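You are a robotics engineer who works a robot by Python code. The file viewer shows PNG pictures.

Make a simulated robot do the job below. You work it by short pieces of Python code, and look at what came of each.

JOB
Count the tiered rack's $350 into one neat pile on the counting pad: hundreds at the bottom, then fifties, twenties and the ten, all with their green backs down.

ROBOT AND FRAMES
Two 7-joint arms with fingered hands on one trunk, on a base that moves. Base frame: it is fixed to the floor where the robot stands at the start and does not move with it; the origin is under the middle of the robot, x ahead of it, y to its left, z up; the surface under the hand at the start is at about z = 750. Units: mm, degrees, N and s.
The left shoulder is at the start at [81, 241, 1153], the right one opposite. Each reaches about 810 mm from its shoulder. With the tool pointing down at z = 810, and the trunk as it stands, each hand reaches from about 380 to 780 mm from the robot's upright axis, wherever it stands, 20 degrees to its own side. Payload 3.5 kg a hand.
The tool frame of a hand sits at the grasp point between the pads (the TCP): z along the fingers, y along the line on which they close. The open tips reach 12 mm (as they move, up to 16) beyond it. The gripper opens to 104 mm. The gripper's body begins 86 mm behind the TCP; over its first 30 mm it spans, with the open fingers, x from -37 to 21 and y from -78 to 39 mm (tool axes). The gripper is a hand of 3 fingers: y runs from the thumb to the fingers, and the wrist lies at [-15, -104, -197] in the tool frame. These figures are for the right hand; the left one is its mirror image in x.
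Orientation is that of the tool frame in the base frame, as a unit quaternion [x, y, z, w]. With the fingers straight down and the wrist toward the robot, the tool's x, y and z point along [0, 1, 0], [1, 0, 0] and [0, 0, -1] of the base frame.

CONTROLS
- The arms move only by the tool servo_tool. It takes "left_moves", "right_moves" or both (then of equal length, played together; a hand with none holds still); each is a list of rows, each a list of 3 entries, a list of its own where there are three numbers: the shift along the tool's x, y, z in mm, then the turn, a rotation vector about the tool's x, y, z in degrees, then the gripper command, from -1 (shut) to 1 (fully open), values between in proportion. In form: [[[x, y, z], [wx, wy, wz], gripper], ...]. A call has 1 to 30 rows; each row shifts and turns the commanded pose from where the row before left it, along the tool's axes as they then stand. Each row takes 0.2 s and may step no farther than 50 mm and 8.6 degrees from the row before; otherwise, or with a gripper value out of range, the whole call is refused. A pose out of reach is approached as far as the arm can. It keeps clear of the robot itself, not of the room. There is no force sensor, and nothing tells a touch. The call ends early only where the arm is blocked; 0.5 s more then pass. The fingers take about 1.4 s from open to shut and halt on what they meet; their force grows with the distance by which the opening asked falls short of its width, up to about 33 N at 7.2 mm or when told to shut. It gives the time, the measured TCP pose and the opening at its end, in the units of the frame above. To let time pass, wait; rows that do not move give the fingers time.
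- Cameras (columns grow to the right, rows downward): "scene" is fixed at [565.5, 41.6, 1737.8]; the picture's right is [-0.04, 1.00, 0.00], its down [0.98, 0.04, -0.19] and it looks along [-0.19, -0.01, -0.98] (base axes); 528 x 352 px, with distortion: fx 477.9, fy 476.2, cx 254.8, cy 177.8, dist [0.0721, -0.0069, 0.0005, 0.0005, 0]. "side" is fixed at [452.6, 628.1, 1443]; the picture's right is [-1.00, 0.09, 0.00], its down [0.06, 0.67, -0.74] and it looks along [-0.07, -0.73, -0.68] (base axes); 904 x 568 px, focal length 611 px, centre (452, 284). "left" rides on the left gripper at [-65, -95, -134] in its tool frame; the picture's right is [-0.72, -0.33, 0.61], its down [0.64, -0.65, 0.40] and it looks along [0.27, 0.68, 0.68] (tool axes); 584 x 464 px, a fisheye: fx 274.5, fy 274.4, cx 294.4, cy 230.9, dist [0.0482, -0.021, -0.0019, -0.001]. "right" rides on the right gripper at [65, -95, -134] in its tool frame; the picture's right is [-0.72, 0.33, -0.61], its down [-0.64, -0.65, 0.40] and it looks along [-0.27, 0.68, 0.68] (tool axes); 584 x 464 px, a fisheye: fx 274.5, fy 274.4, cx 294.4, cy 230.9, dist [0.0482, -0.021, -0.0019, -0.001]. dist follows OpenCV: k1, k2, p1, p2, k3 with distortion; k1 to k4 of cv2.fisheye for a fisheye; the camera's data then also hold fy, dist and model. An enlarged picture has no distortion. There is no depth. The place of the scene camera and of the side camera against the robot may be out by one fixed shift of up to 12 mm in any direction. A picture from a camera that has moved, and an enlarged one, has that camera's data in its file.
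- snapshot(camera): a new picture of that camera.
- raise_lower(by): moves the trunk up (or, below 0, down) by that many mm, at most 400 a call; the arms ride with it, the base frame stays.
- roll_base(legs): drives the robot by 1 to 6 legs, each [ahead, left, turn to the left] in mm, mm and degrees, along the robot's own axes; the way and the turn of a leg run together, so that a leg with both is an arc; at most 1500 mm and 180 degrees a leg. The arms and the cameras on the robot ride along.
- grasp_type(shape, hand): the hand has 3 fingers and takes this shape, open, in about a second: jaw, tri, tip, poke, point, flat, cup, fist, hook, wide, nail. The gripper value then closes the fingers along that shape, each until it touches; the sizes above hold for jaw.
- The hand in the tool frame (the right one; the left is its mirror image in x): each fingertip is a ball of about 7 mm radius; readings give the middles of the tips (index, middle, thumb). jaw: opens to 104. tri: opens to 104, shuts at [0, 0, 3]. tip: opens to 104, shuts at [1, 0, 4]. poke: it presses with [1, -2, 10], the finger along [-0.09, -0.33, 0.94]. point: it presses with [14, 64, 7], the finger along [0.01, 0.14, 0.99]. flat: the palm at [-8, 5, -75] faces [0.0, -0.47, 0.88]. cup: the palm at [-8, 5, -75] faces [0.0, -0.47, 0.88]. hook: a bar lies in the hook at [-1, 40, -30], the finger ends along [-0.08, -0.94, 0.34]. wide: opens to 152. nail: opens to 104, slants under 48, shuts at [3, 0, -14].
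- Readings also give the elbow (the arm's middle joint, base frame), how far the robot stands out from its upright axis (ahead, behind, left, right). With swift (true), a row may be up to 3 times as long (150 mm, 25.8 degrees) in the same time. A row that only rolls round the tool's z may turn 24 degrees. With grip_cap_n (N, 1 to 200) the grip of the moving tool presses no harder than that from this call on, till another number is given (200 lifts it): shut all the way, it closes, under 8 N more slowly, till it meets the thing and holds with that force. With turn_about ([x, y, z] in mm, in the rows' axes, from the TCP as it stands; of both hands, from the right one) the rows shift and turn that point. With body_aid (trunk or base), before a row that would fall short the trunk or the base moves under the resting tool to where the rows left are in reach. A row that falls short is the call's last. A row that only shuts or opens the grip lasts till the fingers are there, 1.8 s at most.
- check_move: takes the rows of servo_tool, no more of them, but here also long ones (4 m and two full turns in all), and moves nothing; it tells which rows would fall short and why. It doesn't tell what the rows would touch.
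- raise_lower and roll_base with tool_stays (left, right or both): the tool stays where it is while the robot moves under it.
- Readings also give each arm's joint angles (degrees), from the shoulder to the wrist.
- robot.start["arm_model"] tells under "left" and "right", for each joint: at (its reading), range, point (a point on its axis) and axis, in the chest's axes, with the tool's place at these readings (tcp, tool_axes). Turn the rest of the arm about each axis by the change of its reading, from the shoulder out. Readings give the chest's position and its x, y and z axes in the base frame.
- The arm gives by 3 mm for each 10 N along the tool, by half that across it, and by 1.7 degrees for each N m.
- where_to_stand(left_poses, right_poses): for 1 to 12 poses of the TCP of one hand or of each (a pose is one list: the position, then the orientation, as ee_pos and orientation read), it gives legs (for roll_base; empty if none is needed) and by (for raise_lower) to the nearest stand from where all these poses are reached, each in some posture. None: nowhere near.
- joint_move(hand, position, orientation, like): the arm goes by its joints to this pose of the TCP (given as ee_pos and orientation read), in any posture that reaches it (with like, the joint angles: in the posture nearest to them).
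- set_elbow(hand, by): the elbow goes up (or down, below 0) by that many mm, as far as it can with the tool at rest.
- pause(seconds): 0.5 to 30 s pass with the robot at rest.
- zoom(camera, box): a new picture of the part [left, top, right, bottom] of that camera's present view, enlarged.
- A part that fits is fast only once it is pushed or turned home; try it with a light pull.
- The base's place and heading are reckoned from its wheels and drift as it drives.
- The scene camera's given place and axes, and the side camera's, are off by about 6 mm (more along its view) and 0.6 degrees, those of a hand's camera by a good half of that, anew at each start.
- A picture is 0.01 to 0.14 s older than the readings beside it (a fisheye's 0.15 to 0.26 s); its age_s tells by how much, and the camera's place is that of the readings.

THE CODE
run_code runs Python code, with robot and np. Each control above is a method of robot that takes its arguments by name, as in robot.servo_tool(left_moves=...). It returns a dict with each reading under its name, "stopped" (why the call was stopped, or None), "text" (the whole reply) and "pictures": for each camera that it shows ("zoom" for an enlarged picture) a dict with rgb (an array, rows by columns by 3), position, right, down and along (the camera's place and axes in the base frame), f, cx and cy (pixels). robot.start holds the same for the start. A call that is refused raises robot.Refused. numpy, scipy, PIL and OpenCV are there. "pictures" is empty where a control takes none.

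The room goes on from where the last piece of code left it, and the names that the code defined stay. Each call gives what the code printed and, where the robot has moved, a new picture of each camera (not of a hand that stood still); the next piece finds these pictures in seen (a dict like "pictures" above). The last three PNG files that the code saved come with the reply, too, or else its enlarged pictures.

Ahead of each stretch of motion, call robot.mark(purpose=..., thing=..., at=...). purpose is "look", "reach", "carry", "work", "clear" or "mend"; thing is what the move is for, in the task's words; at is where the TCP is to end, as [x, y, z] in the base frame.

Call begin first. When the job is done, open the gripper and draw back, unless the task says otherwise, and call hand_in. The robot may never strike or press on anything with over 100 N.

Request:
begin()

```text
The code runs in /workdir/runs/start0.
time: 0.0
left_ee_pos: [371.3, 312.4, 1091.5]
left_orientation: [0.707, 0.707, 0.0, 0.0]
left_finger_gap: 103.6
left_shape: jaw
left_fingertips: [[-6.0, 58.3, 3.2], [11.3, 59.4, 3.8], [-0.8, -58.5, 1.8]]
left_joint angles: [60.1, 70.2, -6.1, 141.5, 83.7, -109.8, 53.8]
left_elbow: [176.5, 521.5, 1108.1]
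right_ee_pos: [482.8, -64.4, 1092.5]
right_orientation: [0.707, 0.707, 0.001, 0.0]
right_finger_gap: 103.5
right_shape: jaw
right_fingertips: [[6.4, 58.1, 3.2], [-10.7, 58.9, 4.1], [0.5, -58.1, 1.7]]
right_joint angles: [105.0, 24.2, -68.1, 113.9, -114.3, 107.6, -99.7]
right_elbow: [364.2, -339.7, 1189.0]
trunk travel left (down, up): [-250.0, 504.0]
robot x, y, heading: [-0.2, 0.9, -0.0]
stands out: [558.0, 240.0, 598.0, 405.0]
chest position: [61.6, 1.2, 1156.5]
chest axes: [[0.9853, 0.0, -0.1709], [0.0, 1.0, 0.0], [0.1709, 0.0, 0.9853]]
at 0 s; pictures: scene, right, left, side
```

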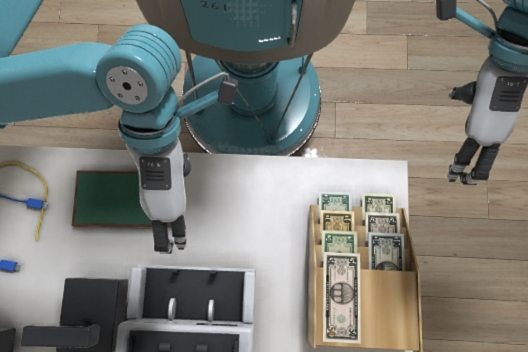

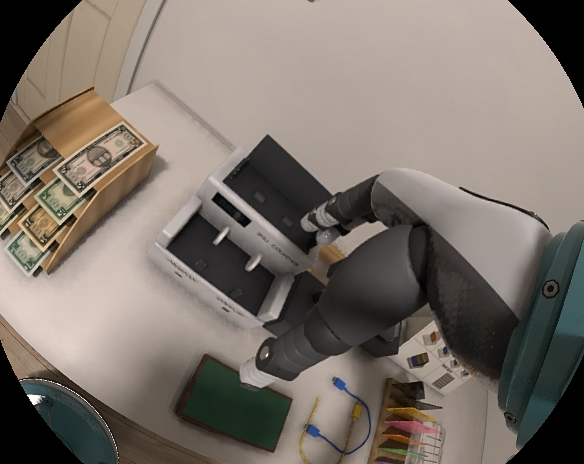

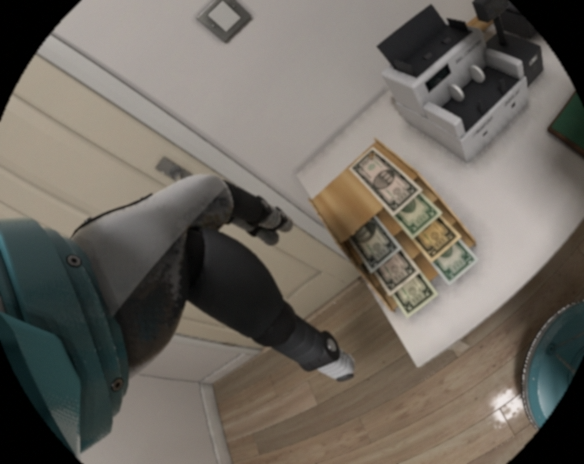

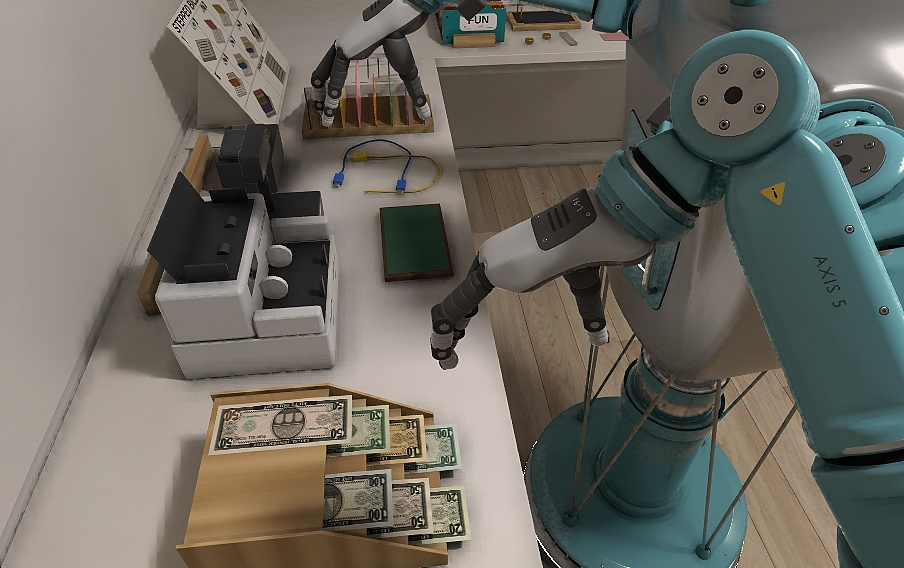

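```python
from PIL import Image
import cv2, pprint
print(robot.start.keys())
for k,v in robot.start['pictures'].items():
    print(k,{a:(b if a!='rgb' else b.shape) for a,b in v.items()})
z1=robot.zoom(camera='side',box=[170,370,490,568])
z2=robot.zoom(camera='scene',box=[290,180,440,352])
z3=robot.zoom(camera='side',box=[310,385,480,555])
print(z1['text'])
for z in (z1,z2,z3):
    print({a:(b if a!='rgb' else b.shape) for a,b in z['pictures']['zoom'].items()})
pprint.pprint(robot.start['arm_model'])
```

```text
dict_keys(['stopped', 'text', 'time', 'left_ee_pos', 'left_orientation', 'left_finger_gap', 'left_shape', 'left_fingertips', 'left_joint angles', 'left_elbow', 'right_ee_pos', 'right_orientation', 'right_finger_gap', 'right_shape', 'right_fingertips', 'right_joint angles', 'right_elbow', 'trunk travel left (down, up)', 'robot x, y, heading', 'stands out', 'chest position', 'chest axes', 'pictures', 'arm_model'])
scene {'position': array([ 565.5,   41.6, 1737.8]), 'right': array([-0.0438,  0.999 ,  0.    ]), 'down': array([ 0.9817,  0.043 , -0.1855]), 'along': array([-0.1853, -0.0081, -0.9826]), 'f': 477.9, 'cx': 254.8, 'cy': 177.8, 'fy': 476.2, 'dist': array([ 0.0721, -0.0069,  0.0005,  0.0005,  0.    ]), 'model': 'radial', 'age_s': 0.103, 'rgb': (352, 528, 3)}
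right {'position': array([ 386.8,    1.9, 1226.9]), 'right': array([ 0.3263, -0.7196,  0.613 ]), 'down': array([-0.6529, -0.6405, -0.4044]), 'along': array([ 0.6835, -0.2683, -0.6789]), 'f': 274.5, 'cx': 294.4, 'cy': 230.9, 'fy': 274.4, 'dist': array([ 0.0482, -0.021 , -0.0019, -0.001 ]), 'model': 'fisheye', 'age_s': 0.234, 'rgb': (464, 584, 3)}
left {'position': array([ 276.7,  248.4, 1226. ]), 'right': array([-0.3256, -0.7189, -0.6141]), 'down': array([-0.6529,  0.6408, -0.404 ]), 'along': array([ 0.6839,  0.2693, -0.678 ]), 'f': 274.5, 'cx': 294.4, 'cy': 230.9, 'fy': 274.4, 'dist': array([ 0.0482, -0.021 , -0.0019, -0.001 ]), 'model': 'fisheye', 'age_s': 0.177, 'rgb': (464, 584, 3)}
side {'position': array([ 452.6,  628.1, 1443. ]), 'right': array([-0.9956,  0.0936,  0.    ]), 'down': array([ 0.0633,  0.6732, -0.7367]), 'along': array([-0.069 , -0.7335, -0.6762]), 'f': 610.8, 'cx': 452.0, 'cy': 284.0, 'age_s': 0.121, 'rgb': (568, 904, 3)}
2.82 times; it has an f, cx and cy of its own
{'position': array([ 452.6,  628.1, 1443. ]), 'right': array([-0.9956,  0.0936,  0.    ]), 'down': array([ 0.0633,  0.6732, -0.7367]), 'along': array([-0.069 , -0.7335, -0.6762]), 'f': 1725.4, 'cx': 796.7, 'cy': -234.3, 'age_s': 0.121, 'rgb': (568, 904, 3)}
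{'position': array([ 565.5,   41.6, 1737.8]), 'right': array([-0.0438,  0.999 ,  0.    ]), 'down': array([ 0.9817,  0.043 , -0.1855]), 'along': array([-0.1853, -0.0081, -0.9826]), 'f': 990.5, 'cx': 38.0, 'cy': -4.5, 'age_s': 0.103, 'rgb': (354, 528, 3)}
{'position': array([ 452.6,  628.1, 1443. ]), 'right': array([-0.9956,  0.0936,  0.    ]), 'down': array([ 0.0633,  0.6732, -0.7367]), 'along': array([-0.069 , -0.7335, -0.6762]), 'f': 2040.7, 'cx': 642.4, 'cy': -337.5, 'age_s': 0.121, 'rgb': (568, 904, 3)}
{'left': {'at': [60.06, 70.2, -6.08, 141.51, 83.71, -109.84, 53.76],
          'axis': [[0.0, -1.0, 0.0],
                   [0.499, 0.0, 0.8666],
                   [-0.2935, -0.9409, 0.169],
                   [0.7579, -0.3368, -0.5587],
                   [-0.1329, 0.7588, -0.6377],
                   [-0.5518, -0.5911, -0.5884],
                   [-0.7294, 0.0, 0.6841]],
          'point': [[20.0, 173.5, 0.0],
                    [20.0, 240.5, 0.0],
                    [46.6, 325.7, -15.3],
                    [125.3, 523.3, -27.7],
                    [155.5, 471.7, 44.4],
                    [180.6, 328.0, 165.1],
                    [220.7, 328.0, 127.5]],
          'range': [[-66.0, 170.0],
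                    [-23.0, 147.0],
                    [-147.0, 147.0],
                    [2.0, 144.0],
                    [-164.0, 164.0],
                    [-115.0, 115.0],
                    [-172.0, 172.0]],
          'slides': [False, False, False, False, False, False, False],
          'tcp': [317.2, 312.9, -11.4],
          'tool_axes': [[0.0, 1.0, 0.0001],
                        [0.9853, 0.0, 0.1709],
                        [0.1709, 0.0001, -0.9853]]},
 'right': {'at': [105.04, 24.17, -68.05, 113.94, -114.26, 107.61, -99.68],
           'axis': [[0.0, -1.0, 0.0],
                    [0.2594, 0.0, -0.9658],
                    [0.8811, -0.4094, 0.2367],
                    [-0.3884, -0.341, 0.8561],
                    [-0.111, 0.9396, 0.3239],
                    [-0.6744, 0.1682, -0.719],
                    [0.7294, 0.0001, -0.6841]],
           'point': [[20.0, -173.5, 0.0],
                     [20.0, -240.5, 0.0],
                     [99.7, -277.6, 21.4],
                     [293.5, -339.7, 84.6],
                     [309.9, -256.9, 125.0],
                     [288.9, -79.0, 186.3],
                     [329.0, -79.0, 148.7]],
           'range': [[-66.0, 170.0],
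                     [-23.0, 147.0],
                     [-147.0, 147.0],
                     [2.0, 144.0],
                     [-164.0, 164.0],
                     [-115.0, 115.0],
                     [-172.0, 172.0]],
           'slides': [False, False, False, False, False, False, False],
           'tcp': [425.5, -63.9, 9.8],
           'tool_axes': [[-0.0001, 1.0, 0.0],
                         [0.9853, 0.0001, 0.1708],
                         [0.1708, 0.0, -0.9853]]}}
at 0 s; pictures: 002_zoom.png, 003_zoom.png, 004_zoom.png
```

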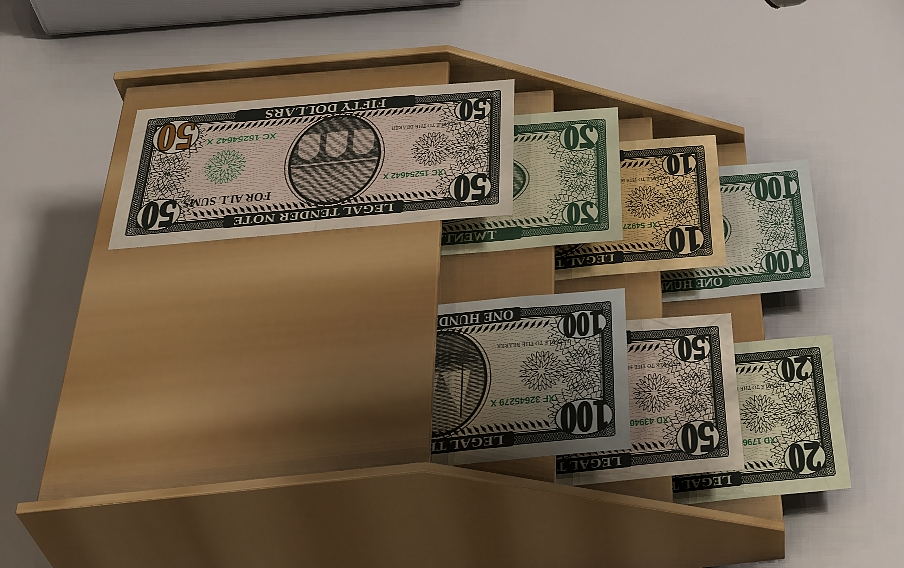

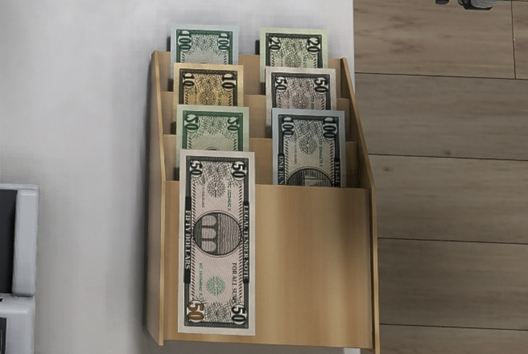

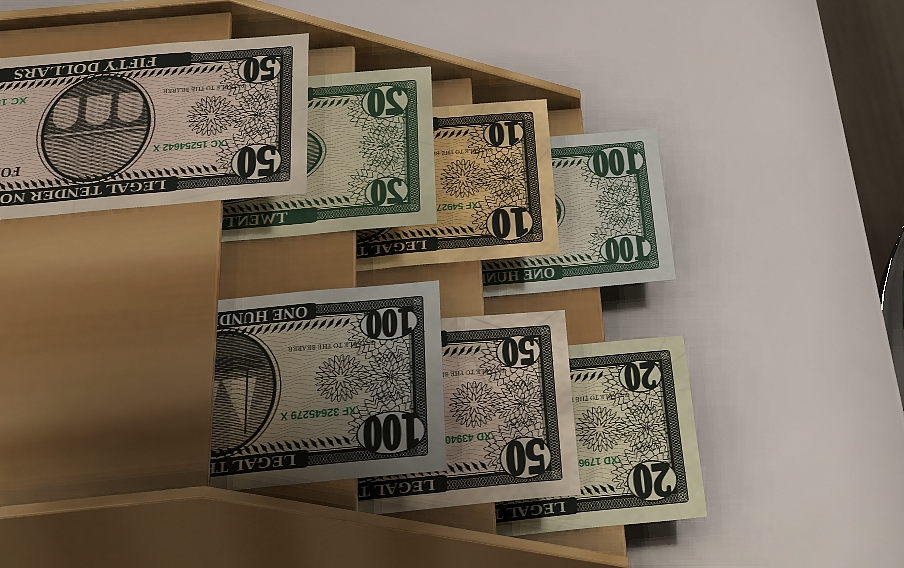

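```python
import os
print(os.getcwd(), os.listdir('.'))
Zs={}
Zs['side_rack']=z1['pictures']['zoom']; Zs['scene_rack']=z2['pictures']['zoom']; Zs['side_tips']=z3['pictures']['zoom']
Zs['scene_tips']=robot.zoom(camera='scene',box=[300,185,432,273])['pictures']['zoom']
Zs['left_rack']=robot.zoom(camera='left',box=[305,130,495,325])['pictures']['zoom']
Zs['right_rack']=robot.zoom(camera='right',box=[0,80,170,290])['pictures']['zoom']
for k,z in Zs.items():
    print(k,{a:(b if a!='rgb' else b.shape) for a,b in z.items()})
```

```text
/workdir/runs/start0 ['now.json', '.link', '.new', '.mark', '.shown', 'printed.txt', 'pics']
side_rack {'position': array([ 452.6,  628.1, 1443. ]), 'right': array([-0.9956,  0.0936,  0.    ]), 'down': array([ 0.0633,  0.6732, -0.7367]), 'along': array([-0.069 , -0.7335, -0.6762]), 'f': 1725.4, 'cx': 796.7, 'cy': -234.3, 'age_s': 0.121, 'rgb': (568, 904, 3)}
scene_rack {'position': array([ 565.5,   41.6, 1737.8]), 'right': array([-0.0438,  0.999 ,  0.    ]), 'down': array([ 0.9817,  0.043 , -0.1855]), 'along': array([-0.1853, -0.0081, -0.9826]), 'f': 990.5, 'cx': 38.0, 'cy': -4.5, 'age_s': 0.103, 'rgb': (354, 528, 3)}
side_tips {'position': array([ 452.6,  628.1, 1443. ]), 'right': array([-0.9956,  0.0936,  0.    ]), 'down': array([ 0.0633,  0.6732, -0.7367]), 'along': array([-0.069 , -0.7335, -0.6762]), 'f': 2040.7, 'cx': 642.4, 'cy': -337.5, 'age_s': 0.121, 'rgb': (568, 904, 3)}
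scene_tips {'position': array([ 565.5,   41.6, 1737.8]), 'right': array([-0.0438,  0.999 ,  0.    ]), 'down': array([ 0.9817,  0.043 , -0.1855]), 'along': array([-0.1853, -0.0081, -0.9826]), 'f': 1923.7, 'cx': -179.6, 'cy': -28.9, 'age_s': 0.103, 'rgb': (354, 528, 3)}
left_rack {'position': array([ 276.7,  248.4, 1226. ]), 'right': array([-0.3256, -0.7189, -0.6141]), 'down': array([-0.6529,  0.6408, -0.404 ]), 'along': array([ 0.6839,  0.2693, -0.678 ]), 'f': 654.0, 'cx': -22.1, 'cy': 303.0, 'age_s': 0.177, 'rgb': (584, 584, 3)}
right_rack {'position': array([ 386.8,    1.9, 1226.9]), 'right': array([ 0.3263, -0.7196,  0.613 ]), 'down': array([-0.6529, -0.6405, -0.4044]), 'along': array([ 0.6835, -0.2683, -0.6789]), 'f': 233.3, 'cx': 500.1, 'cy': 500.1, 'age_s': 0.234, 'rgb': (584, 584, 3)}
at 0 s; pictures: 005_zoom.png, 006_zoom.png, 007_zoom.png
```

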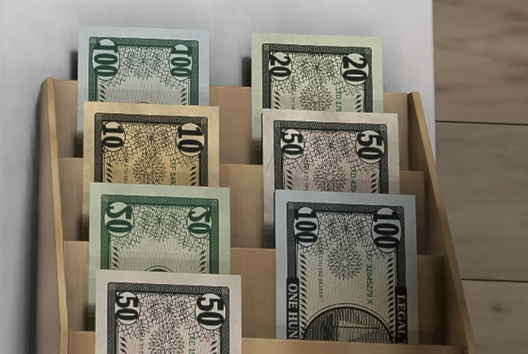

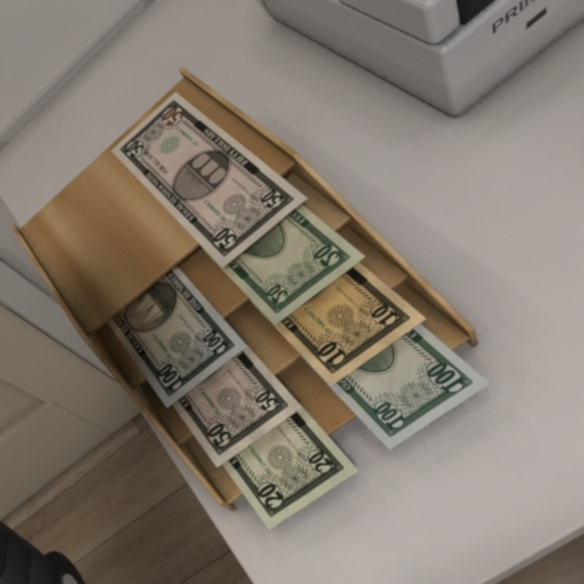

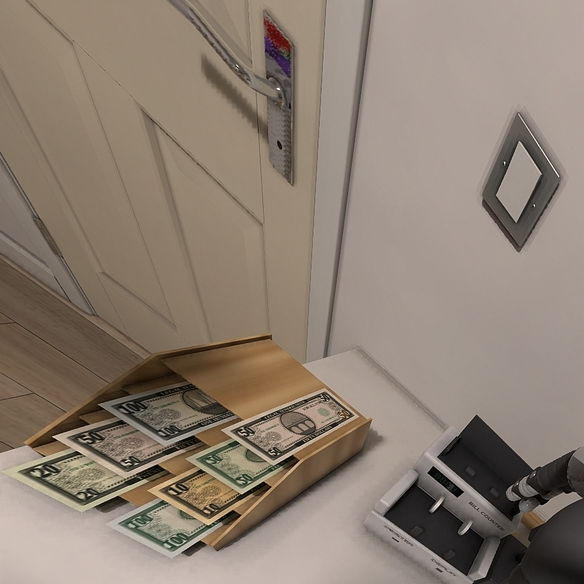

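```python
from scipy.spatial.transform import Rotation as Rot
from scipy.optimize import least_squares
np.set_printoptions(precision=1,suppress=True,linewidth=160)
def camR(c):
    M=np.array([c['right'],c['down'],c['along']],float)
    U,_,Vt=np.linalg.svd(M); return U@Vt
def proj(c,P):
    P=np.atleast_2d(np.array(P,float)); X=(P-c['position'])@camR(c).T
    K=np.array([[c['f'],0,c['cx']],[0,c.get('fy',c['f']),c['cy']],[0,0,1.]])
    m=c.get('model')
    if m=='fisheye':
        r=np.hypot(X[:,0],X[:,1]); th=np.arctan2(r,X[:,2]); d=c['dist']
        td=th*(1+d[0]*th**2+d[1]*th**4+d[2]*th**6+d[3]*th**8)
        s=td/np.maximum(r,1e-9)
        return np.c_[X[:,0]*s*K[0,0]+K[0,2],X[:,1]*s*K[1,1]+K[1,2]]
    if m=='radial':
        return cv2.projectPoints(X,np.zeros(3),np.zeros(3),K,np.array(c['dist'],float))[0][:,0]
    return np.c_[X[:,0]/X[:,2]*K[0,0]+K[0,2],X[:,1]/X[:,2]*K[1,1]+K[1,2]]
def ray(c,uv):
    K=np.array([[c['f'],0,c['cx']],[0,c.get('fy',c['f']),c['cy']],[0,0,1.]])
    m=c.get('model'); p=np.array(uv,float).reshape(1,1,2)
    if m=='fisheye':
        x=(uv[0]-K[0,2])/K[0,0]; y=(uv[1]-K[1,2])/K[1,1]; td=np.hypot(x,y); th=td; d=c['dist']
        for _ in range(30): th=td/(1+d[0]*th**2+d[1]*th**4+d[2]*th**6+d[3]*th**8)
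        v=np.array([x/td*np.sin(th),y/td*np.sin(th),np.cos(th)])
    elif m=='radial':
        q=cv2.undistortPoints(p,K,np.array(c['dist'],float))[0,0]; v=np.array([q[0],q[1],1.])
    else: v=np.array([(uv[0]-K[0,2])/K[0,0],(uv[1]-K[1,2])/K[1,1],1.])
    v=camR(c).T@v; return np.array(c['position'],float),v/np.linalg.norm(v)
def onz(c,uv,z):
    o,d=ray(c,uv); return o+d*(z-o[2])/d[2]
def tri(obs):
    A=np.zeros((3,3));b=np.zeros(3);rs=[ray(c,uv) for c,uv in obs]
    for o,d in rs:
        M=np.eye(3)-np.outer(d,d);A+=M;b+=M@o
    P=np.linalg.solve(A,b)
    return P,[float(np.linalg.norm(np.cross(P-o,d))) for o,d in rs]
def up(c,box,s,name,pts=None,grid=None):
    im=Image.fromarray(c['rgb'].astype(np.uint8)).crop(box)
    im=im.resize((int(im.width*s),int(im.height*s)),Image.BICUBIC)
    a=np.array(im)
    if grid:
        for x in range((box[0]//grid+1)*grid,box[2],grid):
            X=int((x+.5-box[0])*s); cv2.line(a,(X,0),(X,8),(255,0,0),1); cv2.putText(a,str(x),(X-10,20),0,0.35,(255,0,0),1)
        for y in range((box[1]//grid+1)*grid,box[3],grid):
            Y=int((y+.5-box[1])*s); cv2.line(a,(0,Y),(8,Y),(255,0,0),1); cv2.putText(a,str(y),(10,Y+4),0,0.35,(255,0,0),1)
    if pts is not None:
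        for u,v in pts: cv2.circle(a,(int((u+.5-box[0])*s),int((v+.5-box[1])*s)),2,(255,0,0),-1)
    Image.fromarray(a).save(name)
Zs['right_rack']=robot.zoom(camera='right',box=[5,150,110,280])['pictures']['zoom']
Zs['side_pad']=robot.zoom(camera='side',box=[340,190,500,291])['pictures']['zoom']
Zs['scene_pad']=robot.zoom(camera='scene',box=[60,150,200,244])['pictures']['zoom']
for k in ['right_rack','side_pad','scene_pad']:
    print(k,{a:(b if a!='rgb' else b.shape) for a,b in Zs[k].items()})
```

```text
right_rack {'position': array([ 386.8,    1.9, 1226.9]), 'right': array([ 0.3, -0.7,  0.6]), 'down': array([-0.7, -0.6, -0.4]), 'along': array([ 0.7, -0.3, -0.7]), 'f': 594.9, 'cx': 1046.9, 'cy': 352.6, 'age_s': 0.234, 'rgb': (584, 584, 3)}
side_pad {'position': array([ 452.6,  628.1, 1443. ]), 'right': array([-1. ,  0.1,  0. ]), 'down': array([ 0.1,  0.7, -0.7]), 'along': array([-0.1, -0.7, -0.7]), 'f': 3434.8, 'cx': 632.0, 'cy': 528.6, 'age_s': 0.121, 'rgb': (568, 904, 3)}
scene_pad {'position': array([ 565.5,   41.6, 1737.8]), 'right': array([-0.,  1.,  0.]), 'down': array([ 1. ,  0. , -0.2]), 'along': array([-0.2, -0. , -1. ]), 'f': 1797.6, 'cx': 729.1, 'cy': 104.8, 'age_s': 0.103, 'rgb': (354, 528, 3)}
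at 0 s; pictures: 008_zoom.png, 009_zoom.png, 010_zoom.png
```

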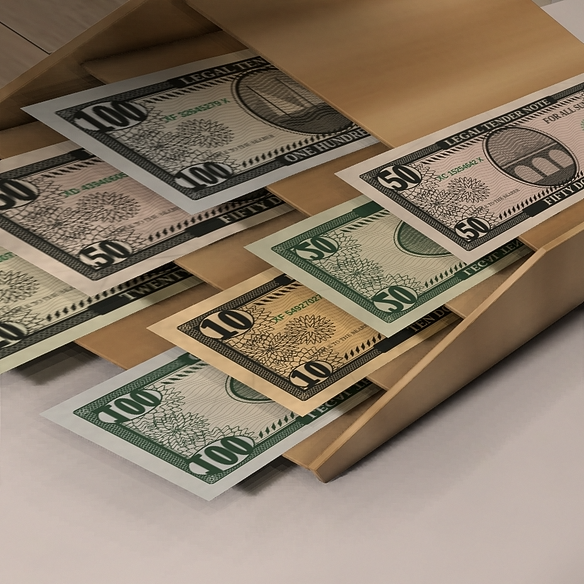

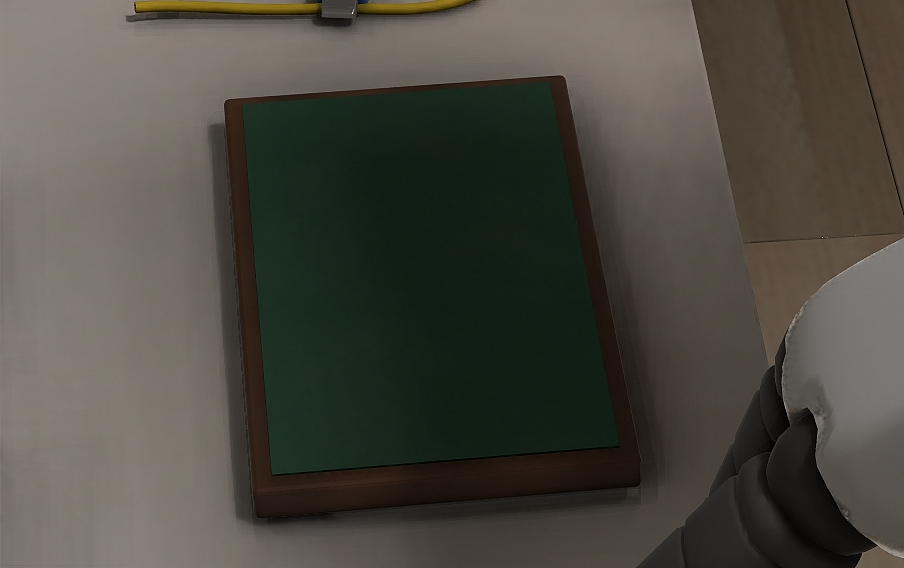

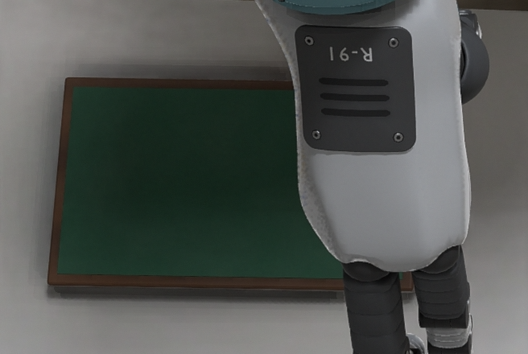

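```python
Zs['right_pad']=robot.zoom(camera='right',box=[165,340,305,460])['pictures']['zoom']
obs={
'side_tips':dict(R1a=(657,129),R1b=(675,279),R2a=(547,98),R2b=(559,257),R3a=(430,67),R3b=(437,224),R4a=(308,33),R4b=(307,194),L1a=(684,336),L1b=(706,516),L2a=(565,310),L2b=(579,496),L3a=(439,280),L3b=(446,470)),
'scene_tips':dict(R1a=(79,26),R1b=(209,29),R2a=(84,101),R2b=(218,106),R3a=(90,183),R3b=(230,187),R4a=(97,269),R4b=(241,275),L1a=(251,32),L1b=(381,37),L2a=(261,109),L2b=(398,113),L3a=(274,190),L3b=(415,195)),
'left_rack':dict(R1a=(490,383),R1b=(390,449),R2a=(426,318),R2b=(329,386),R3a=(365,255),R3b=(275,325),R4a=(308,198),R4b=(221,268),L1a=(358,470),L1b=(270,530),L2a=(301,406),L2b=(217,467),L3a=(248,346),L3b=(168,408),R4c=(176,91),R4d=(112,151)),
'right_rack':dict(R1a=(209,502),R1b=(40,414),R2a=(302,417),R2b=(146,327),R3a=(388,337),R3b=(244,247),R4a=(466,263),R4b=(334,173),L2a=(91,296),L3a=(192,214),L3b=(21,108)),
'side_rack':dict(R4c=(136,110),R4d=(108,249)),
'scene_rack':dict(R4c=(178,333),R4d=(255,336)),
'side_pad':dict(P1=(243,105),P2=(550,83),P3=(619,446),P4=(272,473)),
'scene_pad':dict(P1=(58,273),P2=(73,86)),
}
names=sorted({n for o in obs.values() for n in o})
for n in names:
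    L=[(Zs[k],o[n]) for k,o in obs.items() if n in o]
    if len(L)>1:
        P,e=tri(L); print(n,P,np.round(e,1))
print({a:(b if a!='rgb' else b.shape) for a,b in Zs['right_pad'].items()})
```

```text
L1a [405.1 254.6 771.5] [2.8 1.  2.5]
L1b [404.5 320.2 770.7] [2.5 0.4 2.2]
L2a [446.7 254.3 795.4] [2.3 1.1 2.9 1.2]
L2b [446.4 320.9 795.7] [2.3 0.3 2.3]
L3a [488.4 254.6 821.9] [1.9 1.1 1.7 0.3]
L3b [487.7 320.9 821.3] [2.1 0.7 1.9 0.4]
P1 [ 492.4 -322.9  770.3] [1.5 1.5]
P2 [ 389.5 -326.5  769.9] [1.2 1.2]
R1a [405.2 166.2 769.7] [1.8 0.4 3.4 2.4]
R1b [404.7 232.2 771.3] [1.5 0.2 3.  1.8]
R2a [447.1 166.4 795.8] [1.4 0.1 2.8 1.8]
R2b [446.9 233.3 795.1] [1.8 1.1 3.1 1.2]
R3a [489.5 166.8 822. ] [1.4 0.4 2.3 1.1]
R3b [488.5 233.2 822. ] [1.6 0.4 2.  0.7]
R4a [531.  167.4 848.2] [0.8 0.8 1.3 0.3]
R4b [530.5 233.7 847.4] [1.8 1.1 1.9 0.5]
R4c [687.8 167.8 847.1] [0.5 0.5 0.6]
R4d [687.  234.  846.4] [0.5 0.5 0.3]
{'position': array([ 386.8,    1.9, 1226.9]), 'right': array([ 0.3, -0.7,  0.6]), 'down': array([-0.7, -0.6, -0.4]), 'along': array([ 0.7, -0.3, -0.7]), 'f': 762.6, 'cx': 527.6, 'cy': -318.1, 'age_s': 0.234, 'rgb': (584, 584, 3)}
at 0 s; pictures: 011_zoom.png
```

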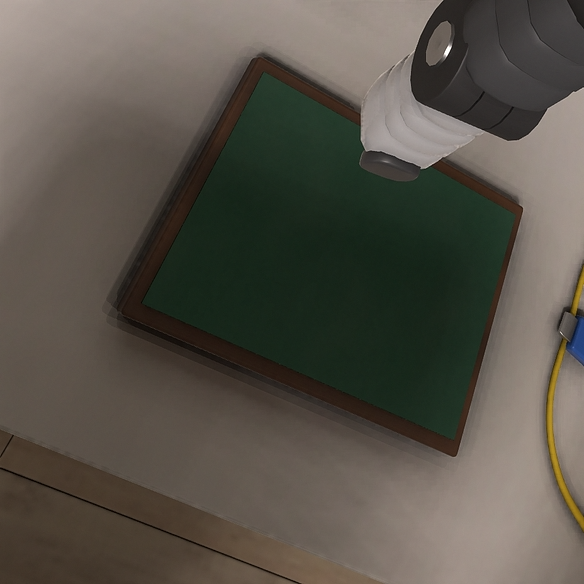

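```python
Zs['side_Lhand']=robot.zoom(camera='side',box=[400,160,700,385])['pictures']['zoom']
Zs['side_Rhand']=robot.zoom(camera='side',box=[290,0,480,135])['pictures']['zoom']
Zs['right_fing']=robot.zoom(camera='right',box=[220,170,430,400])['pictures']['zoom']
```

```text
at 0 s; pictures: 012_zoom.png, 013_zoom.png, 014_zoom.png
```

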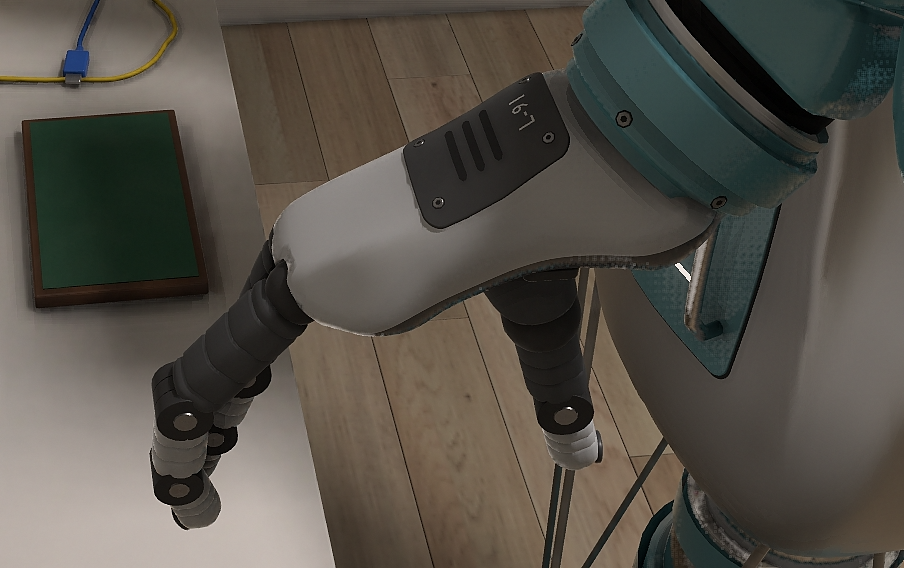

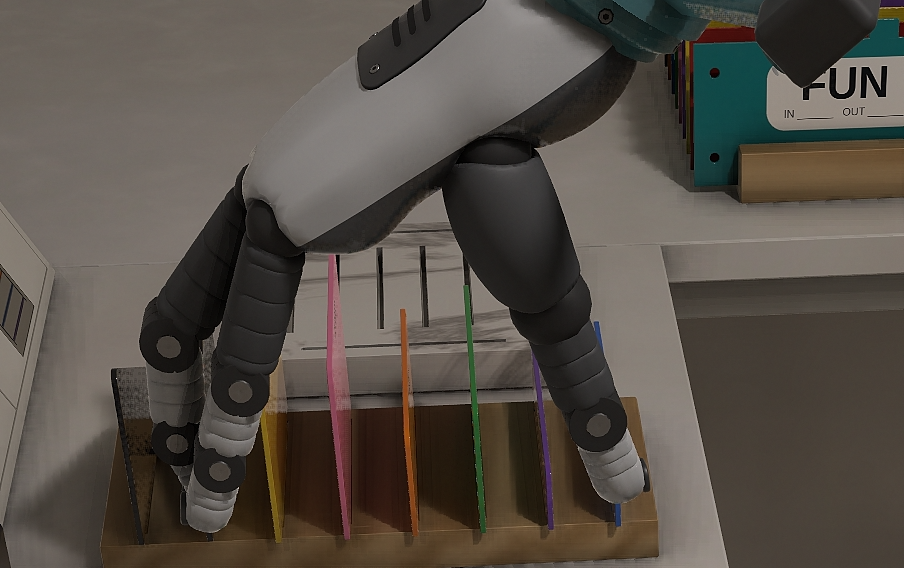

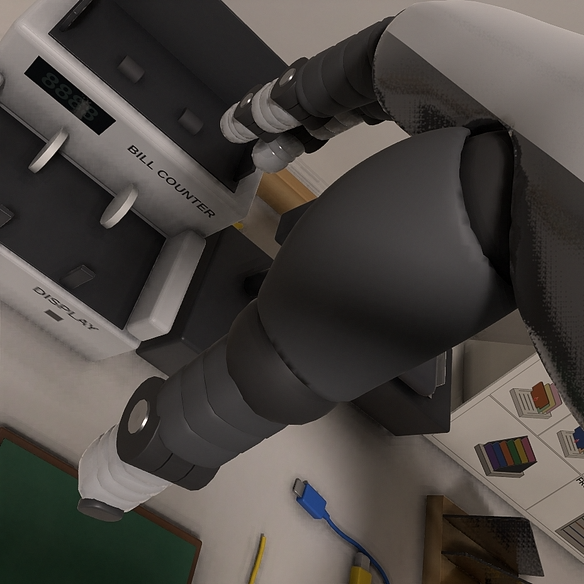

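```python
S0=robot.start
def pose(r,h): return np.array(r[h+'_ee_pos'],float),Rot.from_quat(r[h+'_orientation'])
def ontool(c,uv,p,R,x):
    o,d=ray(c,uv); ot=R.inv().apply(o-p); dt=R.inv().apply(d); return ot+dt*(x-ot[0])/dt[0]
p,R=pose(S0,'right'); c=Zs['side_Rhand']
for n,uv,x in [('idx tip',(211,508),6),('DIP cap',(219,470),15),('PIP cap',(240,390),18),('MCP',(272,232),12),('mid PIP cap',(168,347),-8),('mid DIP cap',(176,443),-4),('thumb tip',(618,480),0),('thumb IP cap',(599,425),10),('thumb MCP',(551,310),3),('thumb base',(495,175),5)]:
    print(n,ontool(c,uv,p,R,x))
print(proj(c,p+R.apply(S0['right_fingertips'])))
p,R=pose(S0,'left'); c=Zs['side_Lhand']
print(proj(c,p+R.apply(S0['left_fingertips'])))
for n,uv,x in [('mid tip',(197,507),11),('DIP cap',(178,491),21),('PIP cap',(184,423),26),('MCP',(285,290),20),('thumb tip',(574,450),0),('thumb IP cap',(565,416),9)]:
    print(n,ontool(c,uv,p,R,x))
obs['right_pad']=dict(P1=(519,214),P2=(455,441),P3=(142,304),P4=(264,72))
for n in ['P1','P2','P3','P4']:
    L=[(Zs[k],o[n]) for k,o in obs.items() if n in o]
    P,e=tri(L); print(n,P,np.round(e,1))
# table edge, pad frame
for uv in [(692,0),(745,240),(765,360)]: print('edge',onz(Zs['side_pad'],uv,750))
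for uv in [(817,0),(880,300),(904,410)]: print('edge',onz(Zs['side_tips'],uv,750))
for uv in [(254,489),(640,458),(565,76),(224,100)]: print('frame top',onz(Zs['side_pad'],uv,768))
for uv in [(256,518),(640,486)]: print('frame foot',onz(Zs['side_pad'],uv,750))
for uv,z in [((600,300),770),((625,540),770),((484,280),796),((356,245),822),((220,215),848),((212,470),848)]: print('shelf edge',onz(Zs['side_tips'],uv,z))
```

```text
idx tip [ 6.  55.7  2.4]
DIP cap [ 15.   50.8 -13.6]
PIP cap [ 18.   41.7 -38.2]
MCP [ 12.   28.5 -78.8]
mid PIP cap [ -8.   62.7 -39.6]
mid DIP cap [ -4.   64.1 -13. ]
thumb tip [  0.  -61.4   2.2]
thumb IP cap [ 10.  -56.1 -19.9]
thumb MCP [  3.  -44.3 -50.8]
thumb base [  5.  -31.1 -89.1]
[[202.8 511.5]
 [203.9 486.5]
 [606.7 479.7]]
[[181.3 452.8]
 [182.4 496.8]
 [556.  436.1]]
mid tip [11.  55.   9.3]
DIP cap [ 21.   61.4 -10.2]
PIP cap [ 26.   59.7 -44.1]
MCP [ 20.   32.5 -85.2]
thumb tip [  0. -65.   8.]
thumb IP cap [  9.  -55.6 -17.8]
P1 [ 492.3 -325.6  770.9] [2.9 2.8 4.6]
P2 [ 388.8 -328.9  770.2] [2.5 2.3 3.9]
P3 [ 382.6 -149.2  760.5] [0.8 0.8]
P4 [ 487.5 -145.4  761.6] [0.3 0.3]
edge [ 334.3 -400.6  750. ]
edge [ 331.8 -259.7  750. ]
edge [ 332.8 -198.   750. ]
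edge [327.8  94.8 750. ]
edge [326.3 236.4 750. ]
edge [325.6 280.2 750. ]
frame top [ 492.9 -131.7  768. ]
frame top [ 378.5 -134.8  768. ]
frame top [ 385.1 -332.4  768. ]
frame top [ 500.4 -329.2  768. ]
frame foot [ 493.5 -138.8  750. ]
frame foot [ 377.7 -142.4  750. ]
shelf edge [431.4 238.2 770. ]
shelf edge [430.  326.6 770. ]
shelf edge [472.4 241.6 796. ]
shelf edge [514.8 239.7 822. ]
shelf edge [557.4 240.4 848. ]
shelf edge [554.7 328.8 848. ]
at 0 s; pictures: none, as the robot has not moved
```

```python
AM=S0['arm_model']
def chest(r): return np.array(r['chest position'],float),np.array(r['chest axes'],float).T
CH=chest(S0)
def fk(h,q,ch=None,full=False):
    m=AM[h]; cp,cR=ch or CH
    Rm=np.eye(3); t=np.zeros(3); pts=[]
    for i in range(7):
        a=np.array(m['axis'][i]); a=a/np.linalg.norm(a); p=np.array(m['point'][i])
        pts.append(cp+cR@(Rm@p+t))
        Ri=Rot.from_rotvec(a*np.radians(q[i]-m['at'][i])).as_matrix()
        t=Rm@(p-Ri@p)+t; Rm=Rm@Ri
    P=cp+cR@(Rm@np.array(m['tcp'])+t); R=Rot.from_matrix(cR@Rm@np.array(m['tool_axes']).T)
    return (P,R,pts) if full else (P,R)
for h in ('left','right'):
    P,R,pts=fk(h,S0[h+'_joint angles'],full=True); print(h,P,np.round(R.as_quat(),3).tolist(),np.array(pts).round(0).tolist())
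def ik(h,P,R,q0,w=0.02,ch=None):
    lo,hi=np.array(AM[h]['range']).T
    q0=np.clip(q0,lo+1e-3,hi-1e-3)
    def f(q):
        p,r=fk(h,q,ch); return np.r_[p-P,np.degrees((r*R.inv()).as_rotvec())*3,w*(q-q0)]
    s=least_squares(f,q0,bounds=(lo,hi),max_nfev=60)
    return s.x,np.linalg.norm(s.fun[:6])
def margin(h,q):
    lo,hi=np.array(AM[h]['range']).T; return np.minimum(q-lo,hi-q).min()
def ori(head,tilt,roll=0):
    # thumb on top; z heads along 'head' (deg from +x), 'tilt' below horizontal; roll about z
    R0=Rot.from_matrix(np.array([[0,-1,0],[0,0,-1],[1,0,0]],float).T)
    return Rot.from_euler('z',head,degrees=True)*Rot.from_euler('y',tilt,degrees=True)*R0*Rot.from_euler('z',roll,degrees=True)
print(ori(0,25).as_matrix().T.round(2).tolist())
rng=np.random.default_rng(0)
def sols(h,P,R,n=25):
    lo,hi=np.array(AM[h]['range']).T; out=[]
    for i in range(n):
        q,e=ik(h,np.array(P,float),R,rng.uniform(lo,hi),w=0.002)
        if e<1: out.append(q)
    out.sort(key=lambda q:-margin(h,q))
    for q in out[:8]: print('  ',q.round(0),'m',round(margin(h,q)),'elbow',fk(h,q,full=True)[2][3].round(0))
import time; t=time.time()
print('pick L'); sols('left',[418,200,770],ori(0,25))
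print('place L'); sols('left',[438,-170,780],ori(-90,25))
print('place R'); sols('right',[438,-303,780],ori(90,25))
print(time.time()-t)
```

```text
left [ 372.4  314.  1091.3] [0.707, 0.707, 0.0, 0.001] [[81.0, 175.0, 1153.0], [81.0, 242.0, 1153.0], [105.0, 327.0, 1133.0], [180.0, 524.0, 1108.0], [222.0, 473.0, 1174.0], [268.0, 329.0, 1288.0], [301.0, 329.0, 1245.0]]
right [ 482.8  -63.  1093. ] [0.707, 0.707, -0.0, -0.0] [[81.0, -172.0, 1153.0], [81.0, -239.0, 1153.0], [163.0, -276.0, 1160.0], [365.0, -339.0, 1189.0], [388.0, -256.0, 1226.0], [379.0, -78.0, 1290.0], [412.0, -78.0, 1246.0]]
[[0.0, -1.0, 0.0], [-0.42, 0.0, -0.91], [0.91, 0.0, -0.42]]
pick L
   [  35.   48.  -68.  131.   13.  -85. -106.] m 13 elbow [185. 447. 956.]
   [  15.   38.  -44.  131.    7.  -88. -125.] m 13 elbow [123. 410. 904.]
   [  13.   36.  -43.  131.    7.  -88. -127.] m 13 elbow [117. 405. 900.]
   [  98.   34. -141.  131. -159.   68.  125.] m 5 elbow [ 341.  395. 1124.]
   [  96.   36. -138.  131. -159.   69.  122.] m 5 elbow [ 335.  403. 1115.]
   [  55.   50.  -91.  131. -163.   81.   88.] m 1 elbow [ 234.  455. 1001.]
   [  50.   50.  -85.  131. -164.   82.   84.] m 0 elbow [221. 455. 989.]
   [ -9. -23.  -0. 131. 164.  82. -15.] m 0 elbow [ 18. 124. 881.]
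place L
   [  72.    3.  -93.   80. -111.   54.  -12.] m 26 elbow [ 349.  229. 1012.]
   [  76.    3.  -98.   80. -107.   50.  -11.] m 26 elbow [ 357.  228. 1028.]
   [  84.    1. -108.   80. -100.   42.   -8.] m 24 elbow [ 369.  219. 1061.]
   [  53.   -0.  -68.   80. -129.   72.  -24.] m 23 elbow [297. 214. 942.]
   [  48.   -3.  -61.   80. -135.   77.  -28.] m 20 elbow [279. 203. 927.]
   [ 45.  -5. -55.  80.  41. -80. 148.] m 18 elbow [265. 192. 917.]
   [ 53.  -0. -67.  80.  51. -72. 156.] m 16 elbow [296. 214. 941.]
   [ 32. -17. -36.  80.  22. -89. 133.] m 6 elbow [211. 139. 900.]
place R
   [ 42.  68. -53.  93. -82.  65. -79.] m 50 elbow [ 168. -510. 1048.]
   [  80.   71. -102.   93.  -67.   51.  -83.] m 45 elbow [ 197. -515. 1104.]
   [ 23.  56. -21.  93.  84. -81. 102.] m 34 elbow [ 148. -483.  986.]
   [  89.   70. -114.   93.  118.  -48.   95.] m 33 elbow [ 205. -513. 1117.]
   [ 22.  53. -17.  93. -98.  84. -79.] m 31 elbow [ 146. -476.  976.]
   [  96.   68. -124.   93.  -58.   46.  -87.] m 23 elbow [ 213. -511. 1128.]
   [ 19.  44.  -5.  93.  73. -94.  99.] m 21 elbow [ 144. -447.  941.]
   [ 92. -12. 119.  93. -78. -88.   4.] m 11 elbow [ 377. -201. 1100.]
4.586453437805176
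at 0 s; pictures: none, as the robot has not moved
```

```python
q=np.array([30,40,-50,100,20,60,-30.])
for h in ('left','right'):
    P,R=fk(h,q); print(h,P,np.round(R.as_matrix().T,2).tolist())
def best(h,P,R,q0,ch=None):
    lo,hi=np.array(AM[h]['range']).T; mid=(lo+hi)/2; half=(hi-lo)/2
    def f(q):
        p,r=fk(h,q,ch); m=np.minimum(q-lo,hi-q)
        return np.r_[p-P,np.degrees((r*R.inv()).as_rotvec())*3,np.exp(-m/10)*1.0]
    s=least_squares(f,np.clip(q0,lo+1,hi-1),max_nfev=80)
    return s.x,np.linalg.norm(s.fun[:6])
picks=dict(R1=[418,199,770],L1=[418,287,770],L3=[501,288,822],R4=[544,200,848])
for d in [(0,0,0),(0,-60,0),(-50,-60,0),(0,-100,0),(0,0,80),(0,0,-80),(0,-60,-80)]:
    ch=(CH[0]+np.array(d),CH[1]); print('base',d)
    for n,P in picks.items():
        q,e=best('left',np.array(P,float),ori(0,25),np.array([70,45,-110,125,-155,75,100.]),ch)
        print('  ',n,q.round(0),round(margin('left',q)),round(e,1),fk('left',q,ch,True)[2][3].round(0))
    q,e=best('left',np.array([438,-170,780.]),ori(-90,25),np.array([72,3,-93,80,-111,54,-12.]),ch)
    print('   place',q.round(0),round(margin('left',q)),round(e,1))
```

```text
left [ 469.5   89.4 1021.4] [[0.23, 0.77, 0.59], [-0.63, -0.34, 0.7], [0.74, -0.54, 0.41]]
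right [ 469.4  -87.  1021.4] [[-0.23, 0.77, -0.59], [-0.63, 0.34, 0.7], [0.74, 0.54, 0.41]]
base (0, 0, 0)
   R1 [  88.   41. -129.  131. -159.   73.  113.] 5 0.0 [ 314.  425. 1088.]
   L1 [  27.   65.  -59.  132. -161.   69.   70.] 3 0.0 [ 141.  504. 1013.]
   L3 [  84.   63. -104.  124. -142.   62.   77.] 20 0.0 [ 234.  498. 1101.]
   R4 [  94.   44. -108.  116. -134.   67.   86.] 28 0.0 [ 315.  431. 1119.]
   place [  70.    3.  -90.   80. -113.   56.  -13.] 26 0.0
base (0, -60, 0)
   R1 [  63.   62. -100.  132. -162.   70.   88.] 2 0.0 [ 212.  435. 1049.]
   L1 [  -5.   62.  -20.  129. -154.   63.   50.] 10 0.0 [  70.  445. 1003.]
   L3 [  75.   73.  -94.  121. -138.   56.   65.] 23 0.0 [ 187.  461. 1103.]
   R4 [  75.   56.  -86.  117. -136.   70.   69.] 27 0.0 [ 258.  415. 1074.]
   place [  71.   14.  -91.   91. -112.   55.  -14.] 37 0.0
base (-50, -60, 0)
   R1 [  76.   57. -108.  124. -155.   63.   88.] 9 0.0 [ 197.  421. 1069.]
   L1 [  34.   70.  -59.  121. -149.   57.   61.] 15 0.0 [  97.  457. 1044.]
   L3 [  83.   66.  -99.  110. -132.   53.   61.] 32 0.0 [ 172.  445. 1105.]
   R4 [  91.   50. -103.  105. -128.   60.   69.] 36 0.0 [ 245.  393. 1114.]
   place [  73.   11.  -90.   78. -103.   54.  -26.] 34 0.0
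base (0, -100, 0)
   R1 [  15.   63.  -45.  132. -160.   69.   63.] 4 0.0 [ 116.  402. 1001.]
   L1 [ -12.   69.  -13.  126. -149.   54.   49.] 15 0.0 [  65.  422. 1038.]
   L3 [  67.   78.  -85.  118. -134.   51.   56.] 26 0.0 [ 160.  430. 1105.]
   R4 [  84.   62.  -96.  117. -133.   62.   67.] 27 0.0 [ 241.  395. 1104.]
   place [  71.   21.  -91.   96. -111.   55.  -16.] 44 0.0
base (0, 0, 80)
   R1 [  83.   32. -137.  117. -167.   65.  124.] -3 0.1 [ 329.  387. 1136.]
   L1 [   7.   50.  -41.  117. -170.   62.   56.] -6 0.2 [  91.  461. 1024.]
   L3 [  65.   58.  -96.  113. -153.   56.   78.] 11 0.0 [ 231.  483. 1127.]
   R4 [  88.   39. -116.  107. -143.   59.   92.] 21 0.0 [ 324.  411. 1168.]
   place [  61.   -1.  -90.   66. -115.   49.  -24.] 22 0.0
base (0, 0, -80)
   R1 [  94.   48. -118.  142. -147.   80.  105.] 2 0.0 [ 299.  449. 1037.]
   L1 [  59.   73.  -80.  143. -148.   74.   77.] 1 0.0 [ 171.  522. 1002.]
   L3 [  94.   67. -100.  130. -129.   70.   72.] 14 0.0 [ 224.  508. 1054.]
   R4 [ 103.   46. -104.  121. -122.   73.   82.] 23 0.0 [ 310.  441. 1080.]
   place [  81.    5.  -90.   89. -105.   60.   -6.] 28 0.0
base (0, -60, -80)
   R1 [  82.   66. -105.  143. -149.   75.   88.] 1 0.0 [ 219.  446. 1021.]
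   L1 [  24.   84.  -44.  140. -143.   62.   66.] 4 0.0 [ 114.  480. 1028.]
   L3 [  62.   76.  -63.  128. -126.   70.   55.] 16 0.0 [ 167.  468. 1022.]
   R4 [ 100.   58. -100.  122. -122.   71.   71.] 22 0.0 [ 266.  422. 1070.]
   place [  84.   16.  -93.   99. -103.   58.   -7.] 39 0.0
at 0 s; pictures: none, as the robot has not moved
```

```python
def rows_from(p,R,wps):
    rows=[]
    for P,Q,g in wps:
        P=np.array(P,float)
        rows.append([R.inv().apply(P-p).tolist(),np.degrees((R.inv()*Q).as_rotvec()).tolist(),float(g)]); p,R=P,Q
    return rows
for d in [(-60,0,-60),(-60,-50,-60),(-90,-40,-80),(-80,-60,-100),(-100,-60,-60)]:
    ch=(CH[0]+np.array(d),CH[1]); out=[]
    for n,P in list(picks.items())+[('R1out',[300,199,790]),('L1out',[300,287,790])]:
        q,e=best('left',np.array(P,float),ori(0,25),np.array([70,45,-110,125,-155,75,100.]),ch)
        out.append((n,round(margin('left',q))))
    q,e=best('left',np.array([438,-170,780.]),ori(-90,25),np.array([72,3,-93,80,-111,54,-12.]),ch); out.append(('place',round(margin('left',q)),round(q[3])))
    q,e=best('right',np.array([438,-303,780.]),ori(90,25),np.array([42,68,-53,93,-82,65,-79.]),ch); out.append(('placeR',round(margin('right',q)),round(q[3])))
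    print(d,out)
p,R=pose(S0,'right')
w=[([438,170,850],ori(90,25),0),([438,170,780],ori(90,25),0),([380,-199,800],ori(0,25),0),([418,-199,770],ori(0,25),0),([300,-199,790],ori(0,25),0)]
r=robot.check_move(right_moves=rows_from(p,R,w)); print(r['text']); print(r.keys())
```

```text
(-60, 0, -60) [('R1', 16), ('L1', 15), ('L3', 28), ('R4', 39), ('R1out', -8), ('L1out', -9), ('place', 24, 71), ('placeR', 48, 85)]
(-60, -50, -60) [('R1', 14), ('L1', 17), ('L3', 30), ('R4', 38), ('R1out', -9), ('L1out', -6), ('place', 33, 80), ('placeR', 53, 91)]
(-90, -40, -80) [('R1', 19), ('L1', 20), ('L3', 36), ('R4', 45), ('R1out', -7), ('L1out', -4), ('place', 28, 71), ('placeR', 41, 83)]
(-80, -60, -100) [('R1', 15), ('L1', 18), ('L3', 34), ('R4', 42), ('R1out', -11), ('L1out', -6), ('place', 34, 79), ('placeR', 49, 89)]
(-100, -60, -60) [('R1', 23), ('L1', 26), ('L3', 41), ('R4', 47), ('R1out', -3), ('L1out', 1), ('place', 31, 69), ('placeR', 44, 80)]
right hand would fall short: row 5 (row 5: joint 3, 4, 5 at its end (1 is at the shoulder); short by 51.0 mm and 1.0 degrees; the last pose is in reach with the trunk moved by 50.0 mm; with body_aid the robot looks for a place from which the rows are in reach)
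right fingertips at the last pose, as now bent (base frame): [[277.0, -205.0, 737.0], [278.0, -188.0, 736.0], [326.0, -199.0, 844.0]]
dict_keys(['stopped', 'text', 'right hand would fall short', 'right fingertips at the last pose, as now bent (base frame)', 'pictures'])
at 0 s; pictures: scene, side
```

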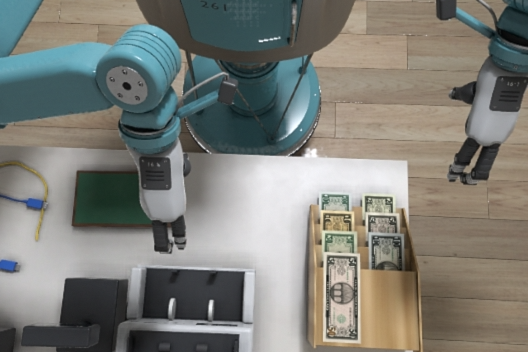

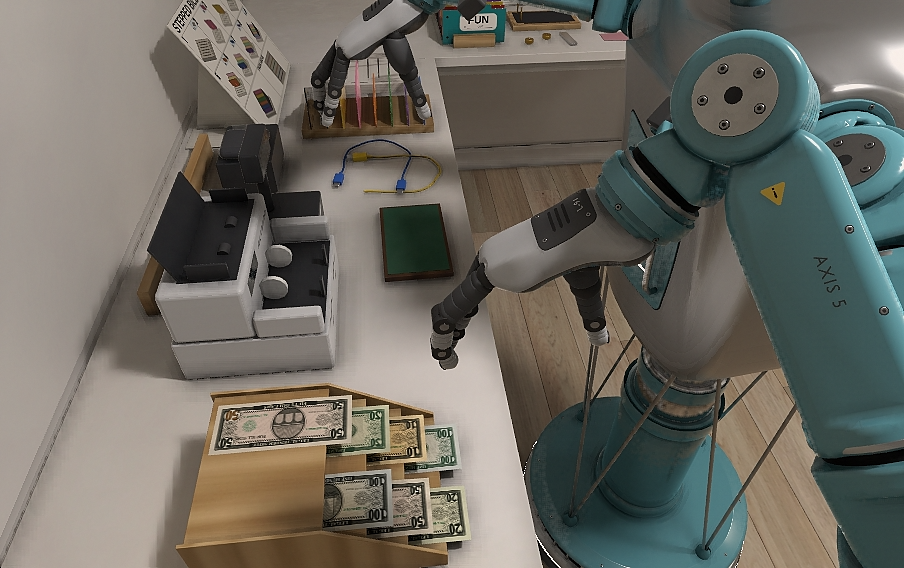

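```python
def chest_at(dx,dy,dz,th):
    Rz=Rot.from_euler('z',th,degrees=True).as_matrix()
    return (Rz@CH[0]+np.array([dx,dy,dz]),Rz@CH[1])
tests=[('R1',[418,199,770],0),('R1out',[305,199,815],0),('L1out',[305,287,815],0),('L3',[501,288,822],0),('R4',[544,200,848],0),('mid',[330,50,880],-45),('place',[438,-170,780],-90)]
t=time.time()
for d in [(-100,-120,-60,0),(-130,-120,-60,0),(-130,-150,-60,0),(-130,-150,0,0),(-130,-150,-100,0),(-150,-170,-60,0),(-160,-140,-60,0),(-130,-130,-60,10),(-150,-130,-60,-10)]:
    ch=chest_at(*d); out=[]
    for n,P,hd in tests:
        q0=np.array([70,45,-100,125,-150,70,90.]) if hd==0 else np.array([72,20,-93,90,-120,54,10.])
        q,e=best('left',np.array(P,float),ori(hd,25),q0,ch)
        out.append(f"{n}:{margin('left',q):.0f}({q[3]:.0f})")
    q,e=best('right',np.array([438,-303,780.]),ori(90,25),np.array([42,68,-53,93,-82,65,-79.]),ch); out.append(f"placeR:{margin('right',q):.0f}({q[3]:.0f})")
    print(d,' '.join(out))
print(time.time()-t)
```

```text
(-100, -120, -60, 0) R1:24(120) R1out:-3(147) L1out:6(138) L3:46(98) R4:49(94) mid:2(142) place:40(78) placeR:53(84)
(-130, -120, -60, 0) R1:31(113) R1out:3(141) L1out:11(133) L3:52(90) R4:51(85) mid:9(135) place:37(67) placeR:40(74)
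(-130, -150, -60, 0) R1:32(112) R1out:5(139) L1out:15(129) L3:55(86) R4:53(83) mid:10(134) place:42(71) placeR:53(76)
(-130, -150, 0, 0) R1:25(105) R1out:11(133) L1out:20(124) L3:52(81) R4:50(79) mid:13(131) place:39(63) placeR:56(68)
(-130, -150, -100, 0) R1:29(115) R1out:2(142) L1out:12(132) L3:55(89) R4:52(85) mid:9(135) place:44(74) placeR:51(79)
(-150, -170, -60, 0) R1:30(106) R1out:10(134) L1out:21(123) L3:59(78) R4:56(75) mid:15(129) place:42(65) placeR:47(69)
(-160, -140, -60, 0) R1:36(105) R1out:10(134) L1out:19(125) L3:57(79) R4:55(73) mid:16(128) place:36(57) placeR:47(64)
(-130, -130, -60, 10) R1:36(103) R1out:12(132) L1out:19(125) L3:55(77) R4:53(70) mid:19(125) place:19(47) placeR:55(87)
(-150, -130, -60, -10) R1:28(116) R1out:1(143) L1out:11(133) L3:51(93) R4:52(90) mid:5(139) place:54(78) placeR:42(47)
5.043171644210815
at 0 s; pictures: none, as the robot has not moved
```

```python
print(onz(S0['pictures']['side'],(530,168),0),onz(S0['pictures']['side'],(530,64),750))
Zs['scene_Rhand']=robot.zoom(camera='scene',box=[125,200,215,260])['pictures']['zoom']
Zs['scene_Lhand']=robot.zoom(camera='scene',box=[400,78,528,192])['pictures']['zoom']
Zs['left_fing']=robot.zoom(camera='left',box=[200,190,400,390])['pictures']['zoom']
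for k,h in [('scene_Rhand','right'),('scene_Lhand','left'),('left_fing','left'),('right_fing','right')]:
    p,R=pose(S0,h); print(k,proj(Zs[k],p+R.apply(S0[h+'_fingertips'])).round(0).tolist(),Zs[k]['f'])
```

```text
[ -107.5 -1657.4     0. ] [  83.3 -998.   750. ]
scene_Rhand [[330.0, 272.0], [256.0, 273.0], [340.0, -227.0]] 2815.7
scene_Lhand [[296.0, 306.0], [335.0, 311.0], [301.0, 55.0]] 1492.6
left_fing [[252.0, 90.0], [213.0, 123.0], [410.0, 481.0]] 687.8
right_fing [[230.0, 123.0], [261.0, 152.0], [104.0, 451.0]] 581.0
at 0 s; pictures: 017_zoom.png, 018_zoom.png, 019_zoom.png
```

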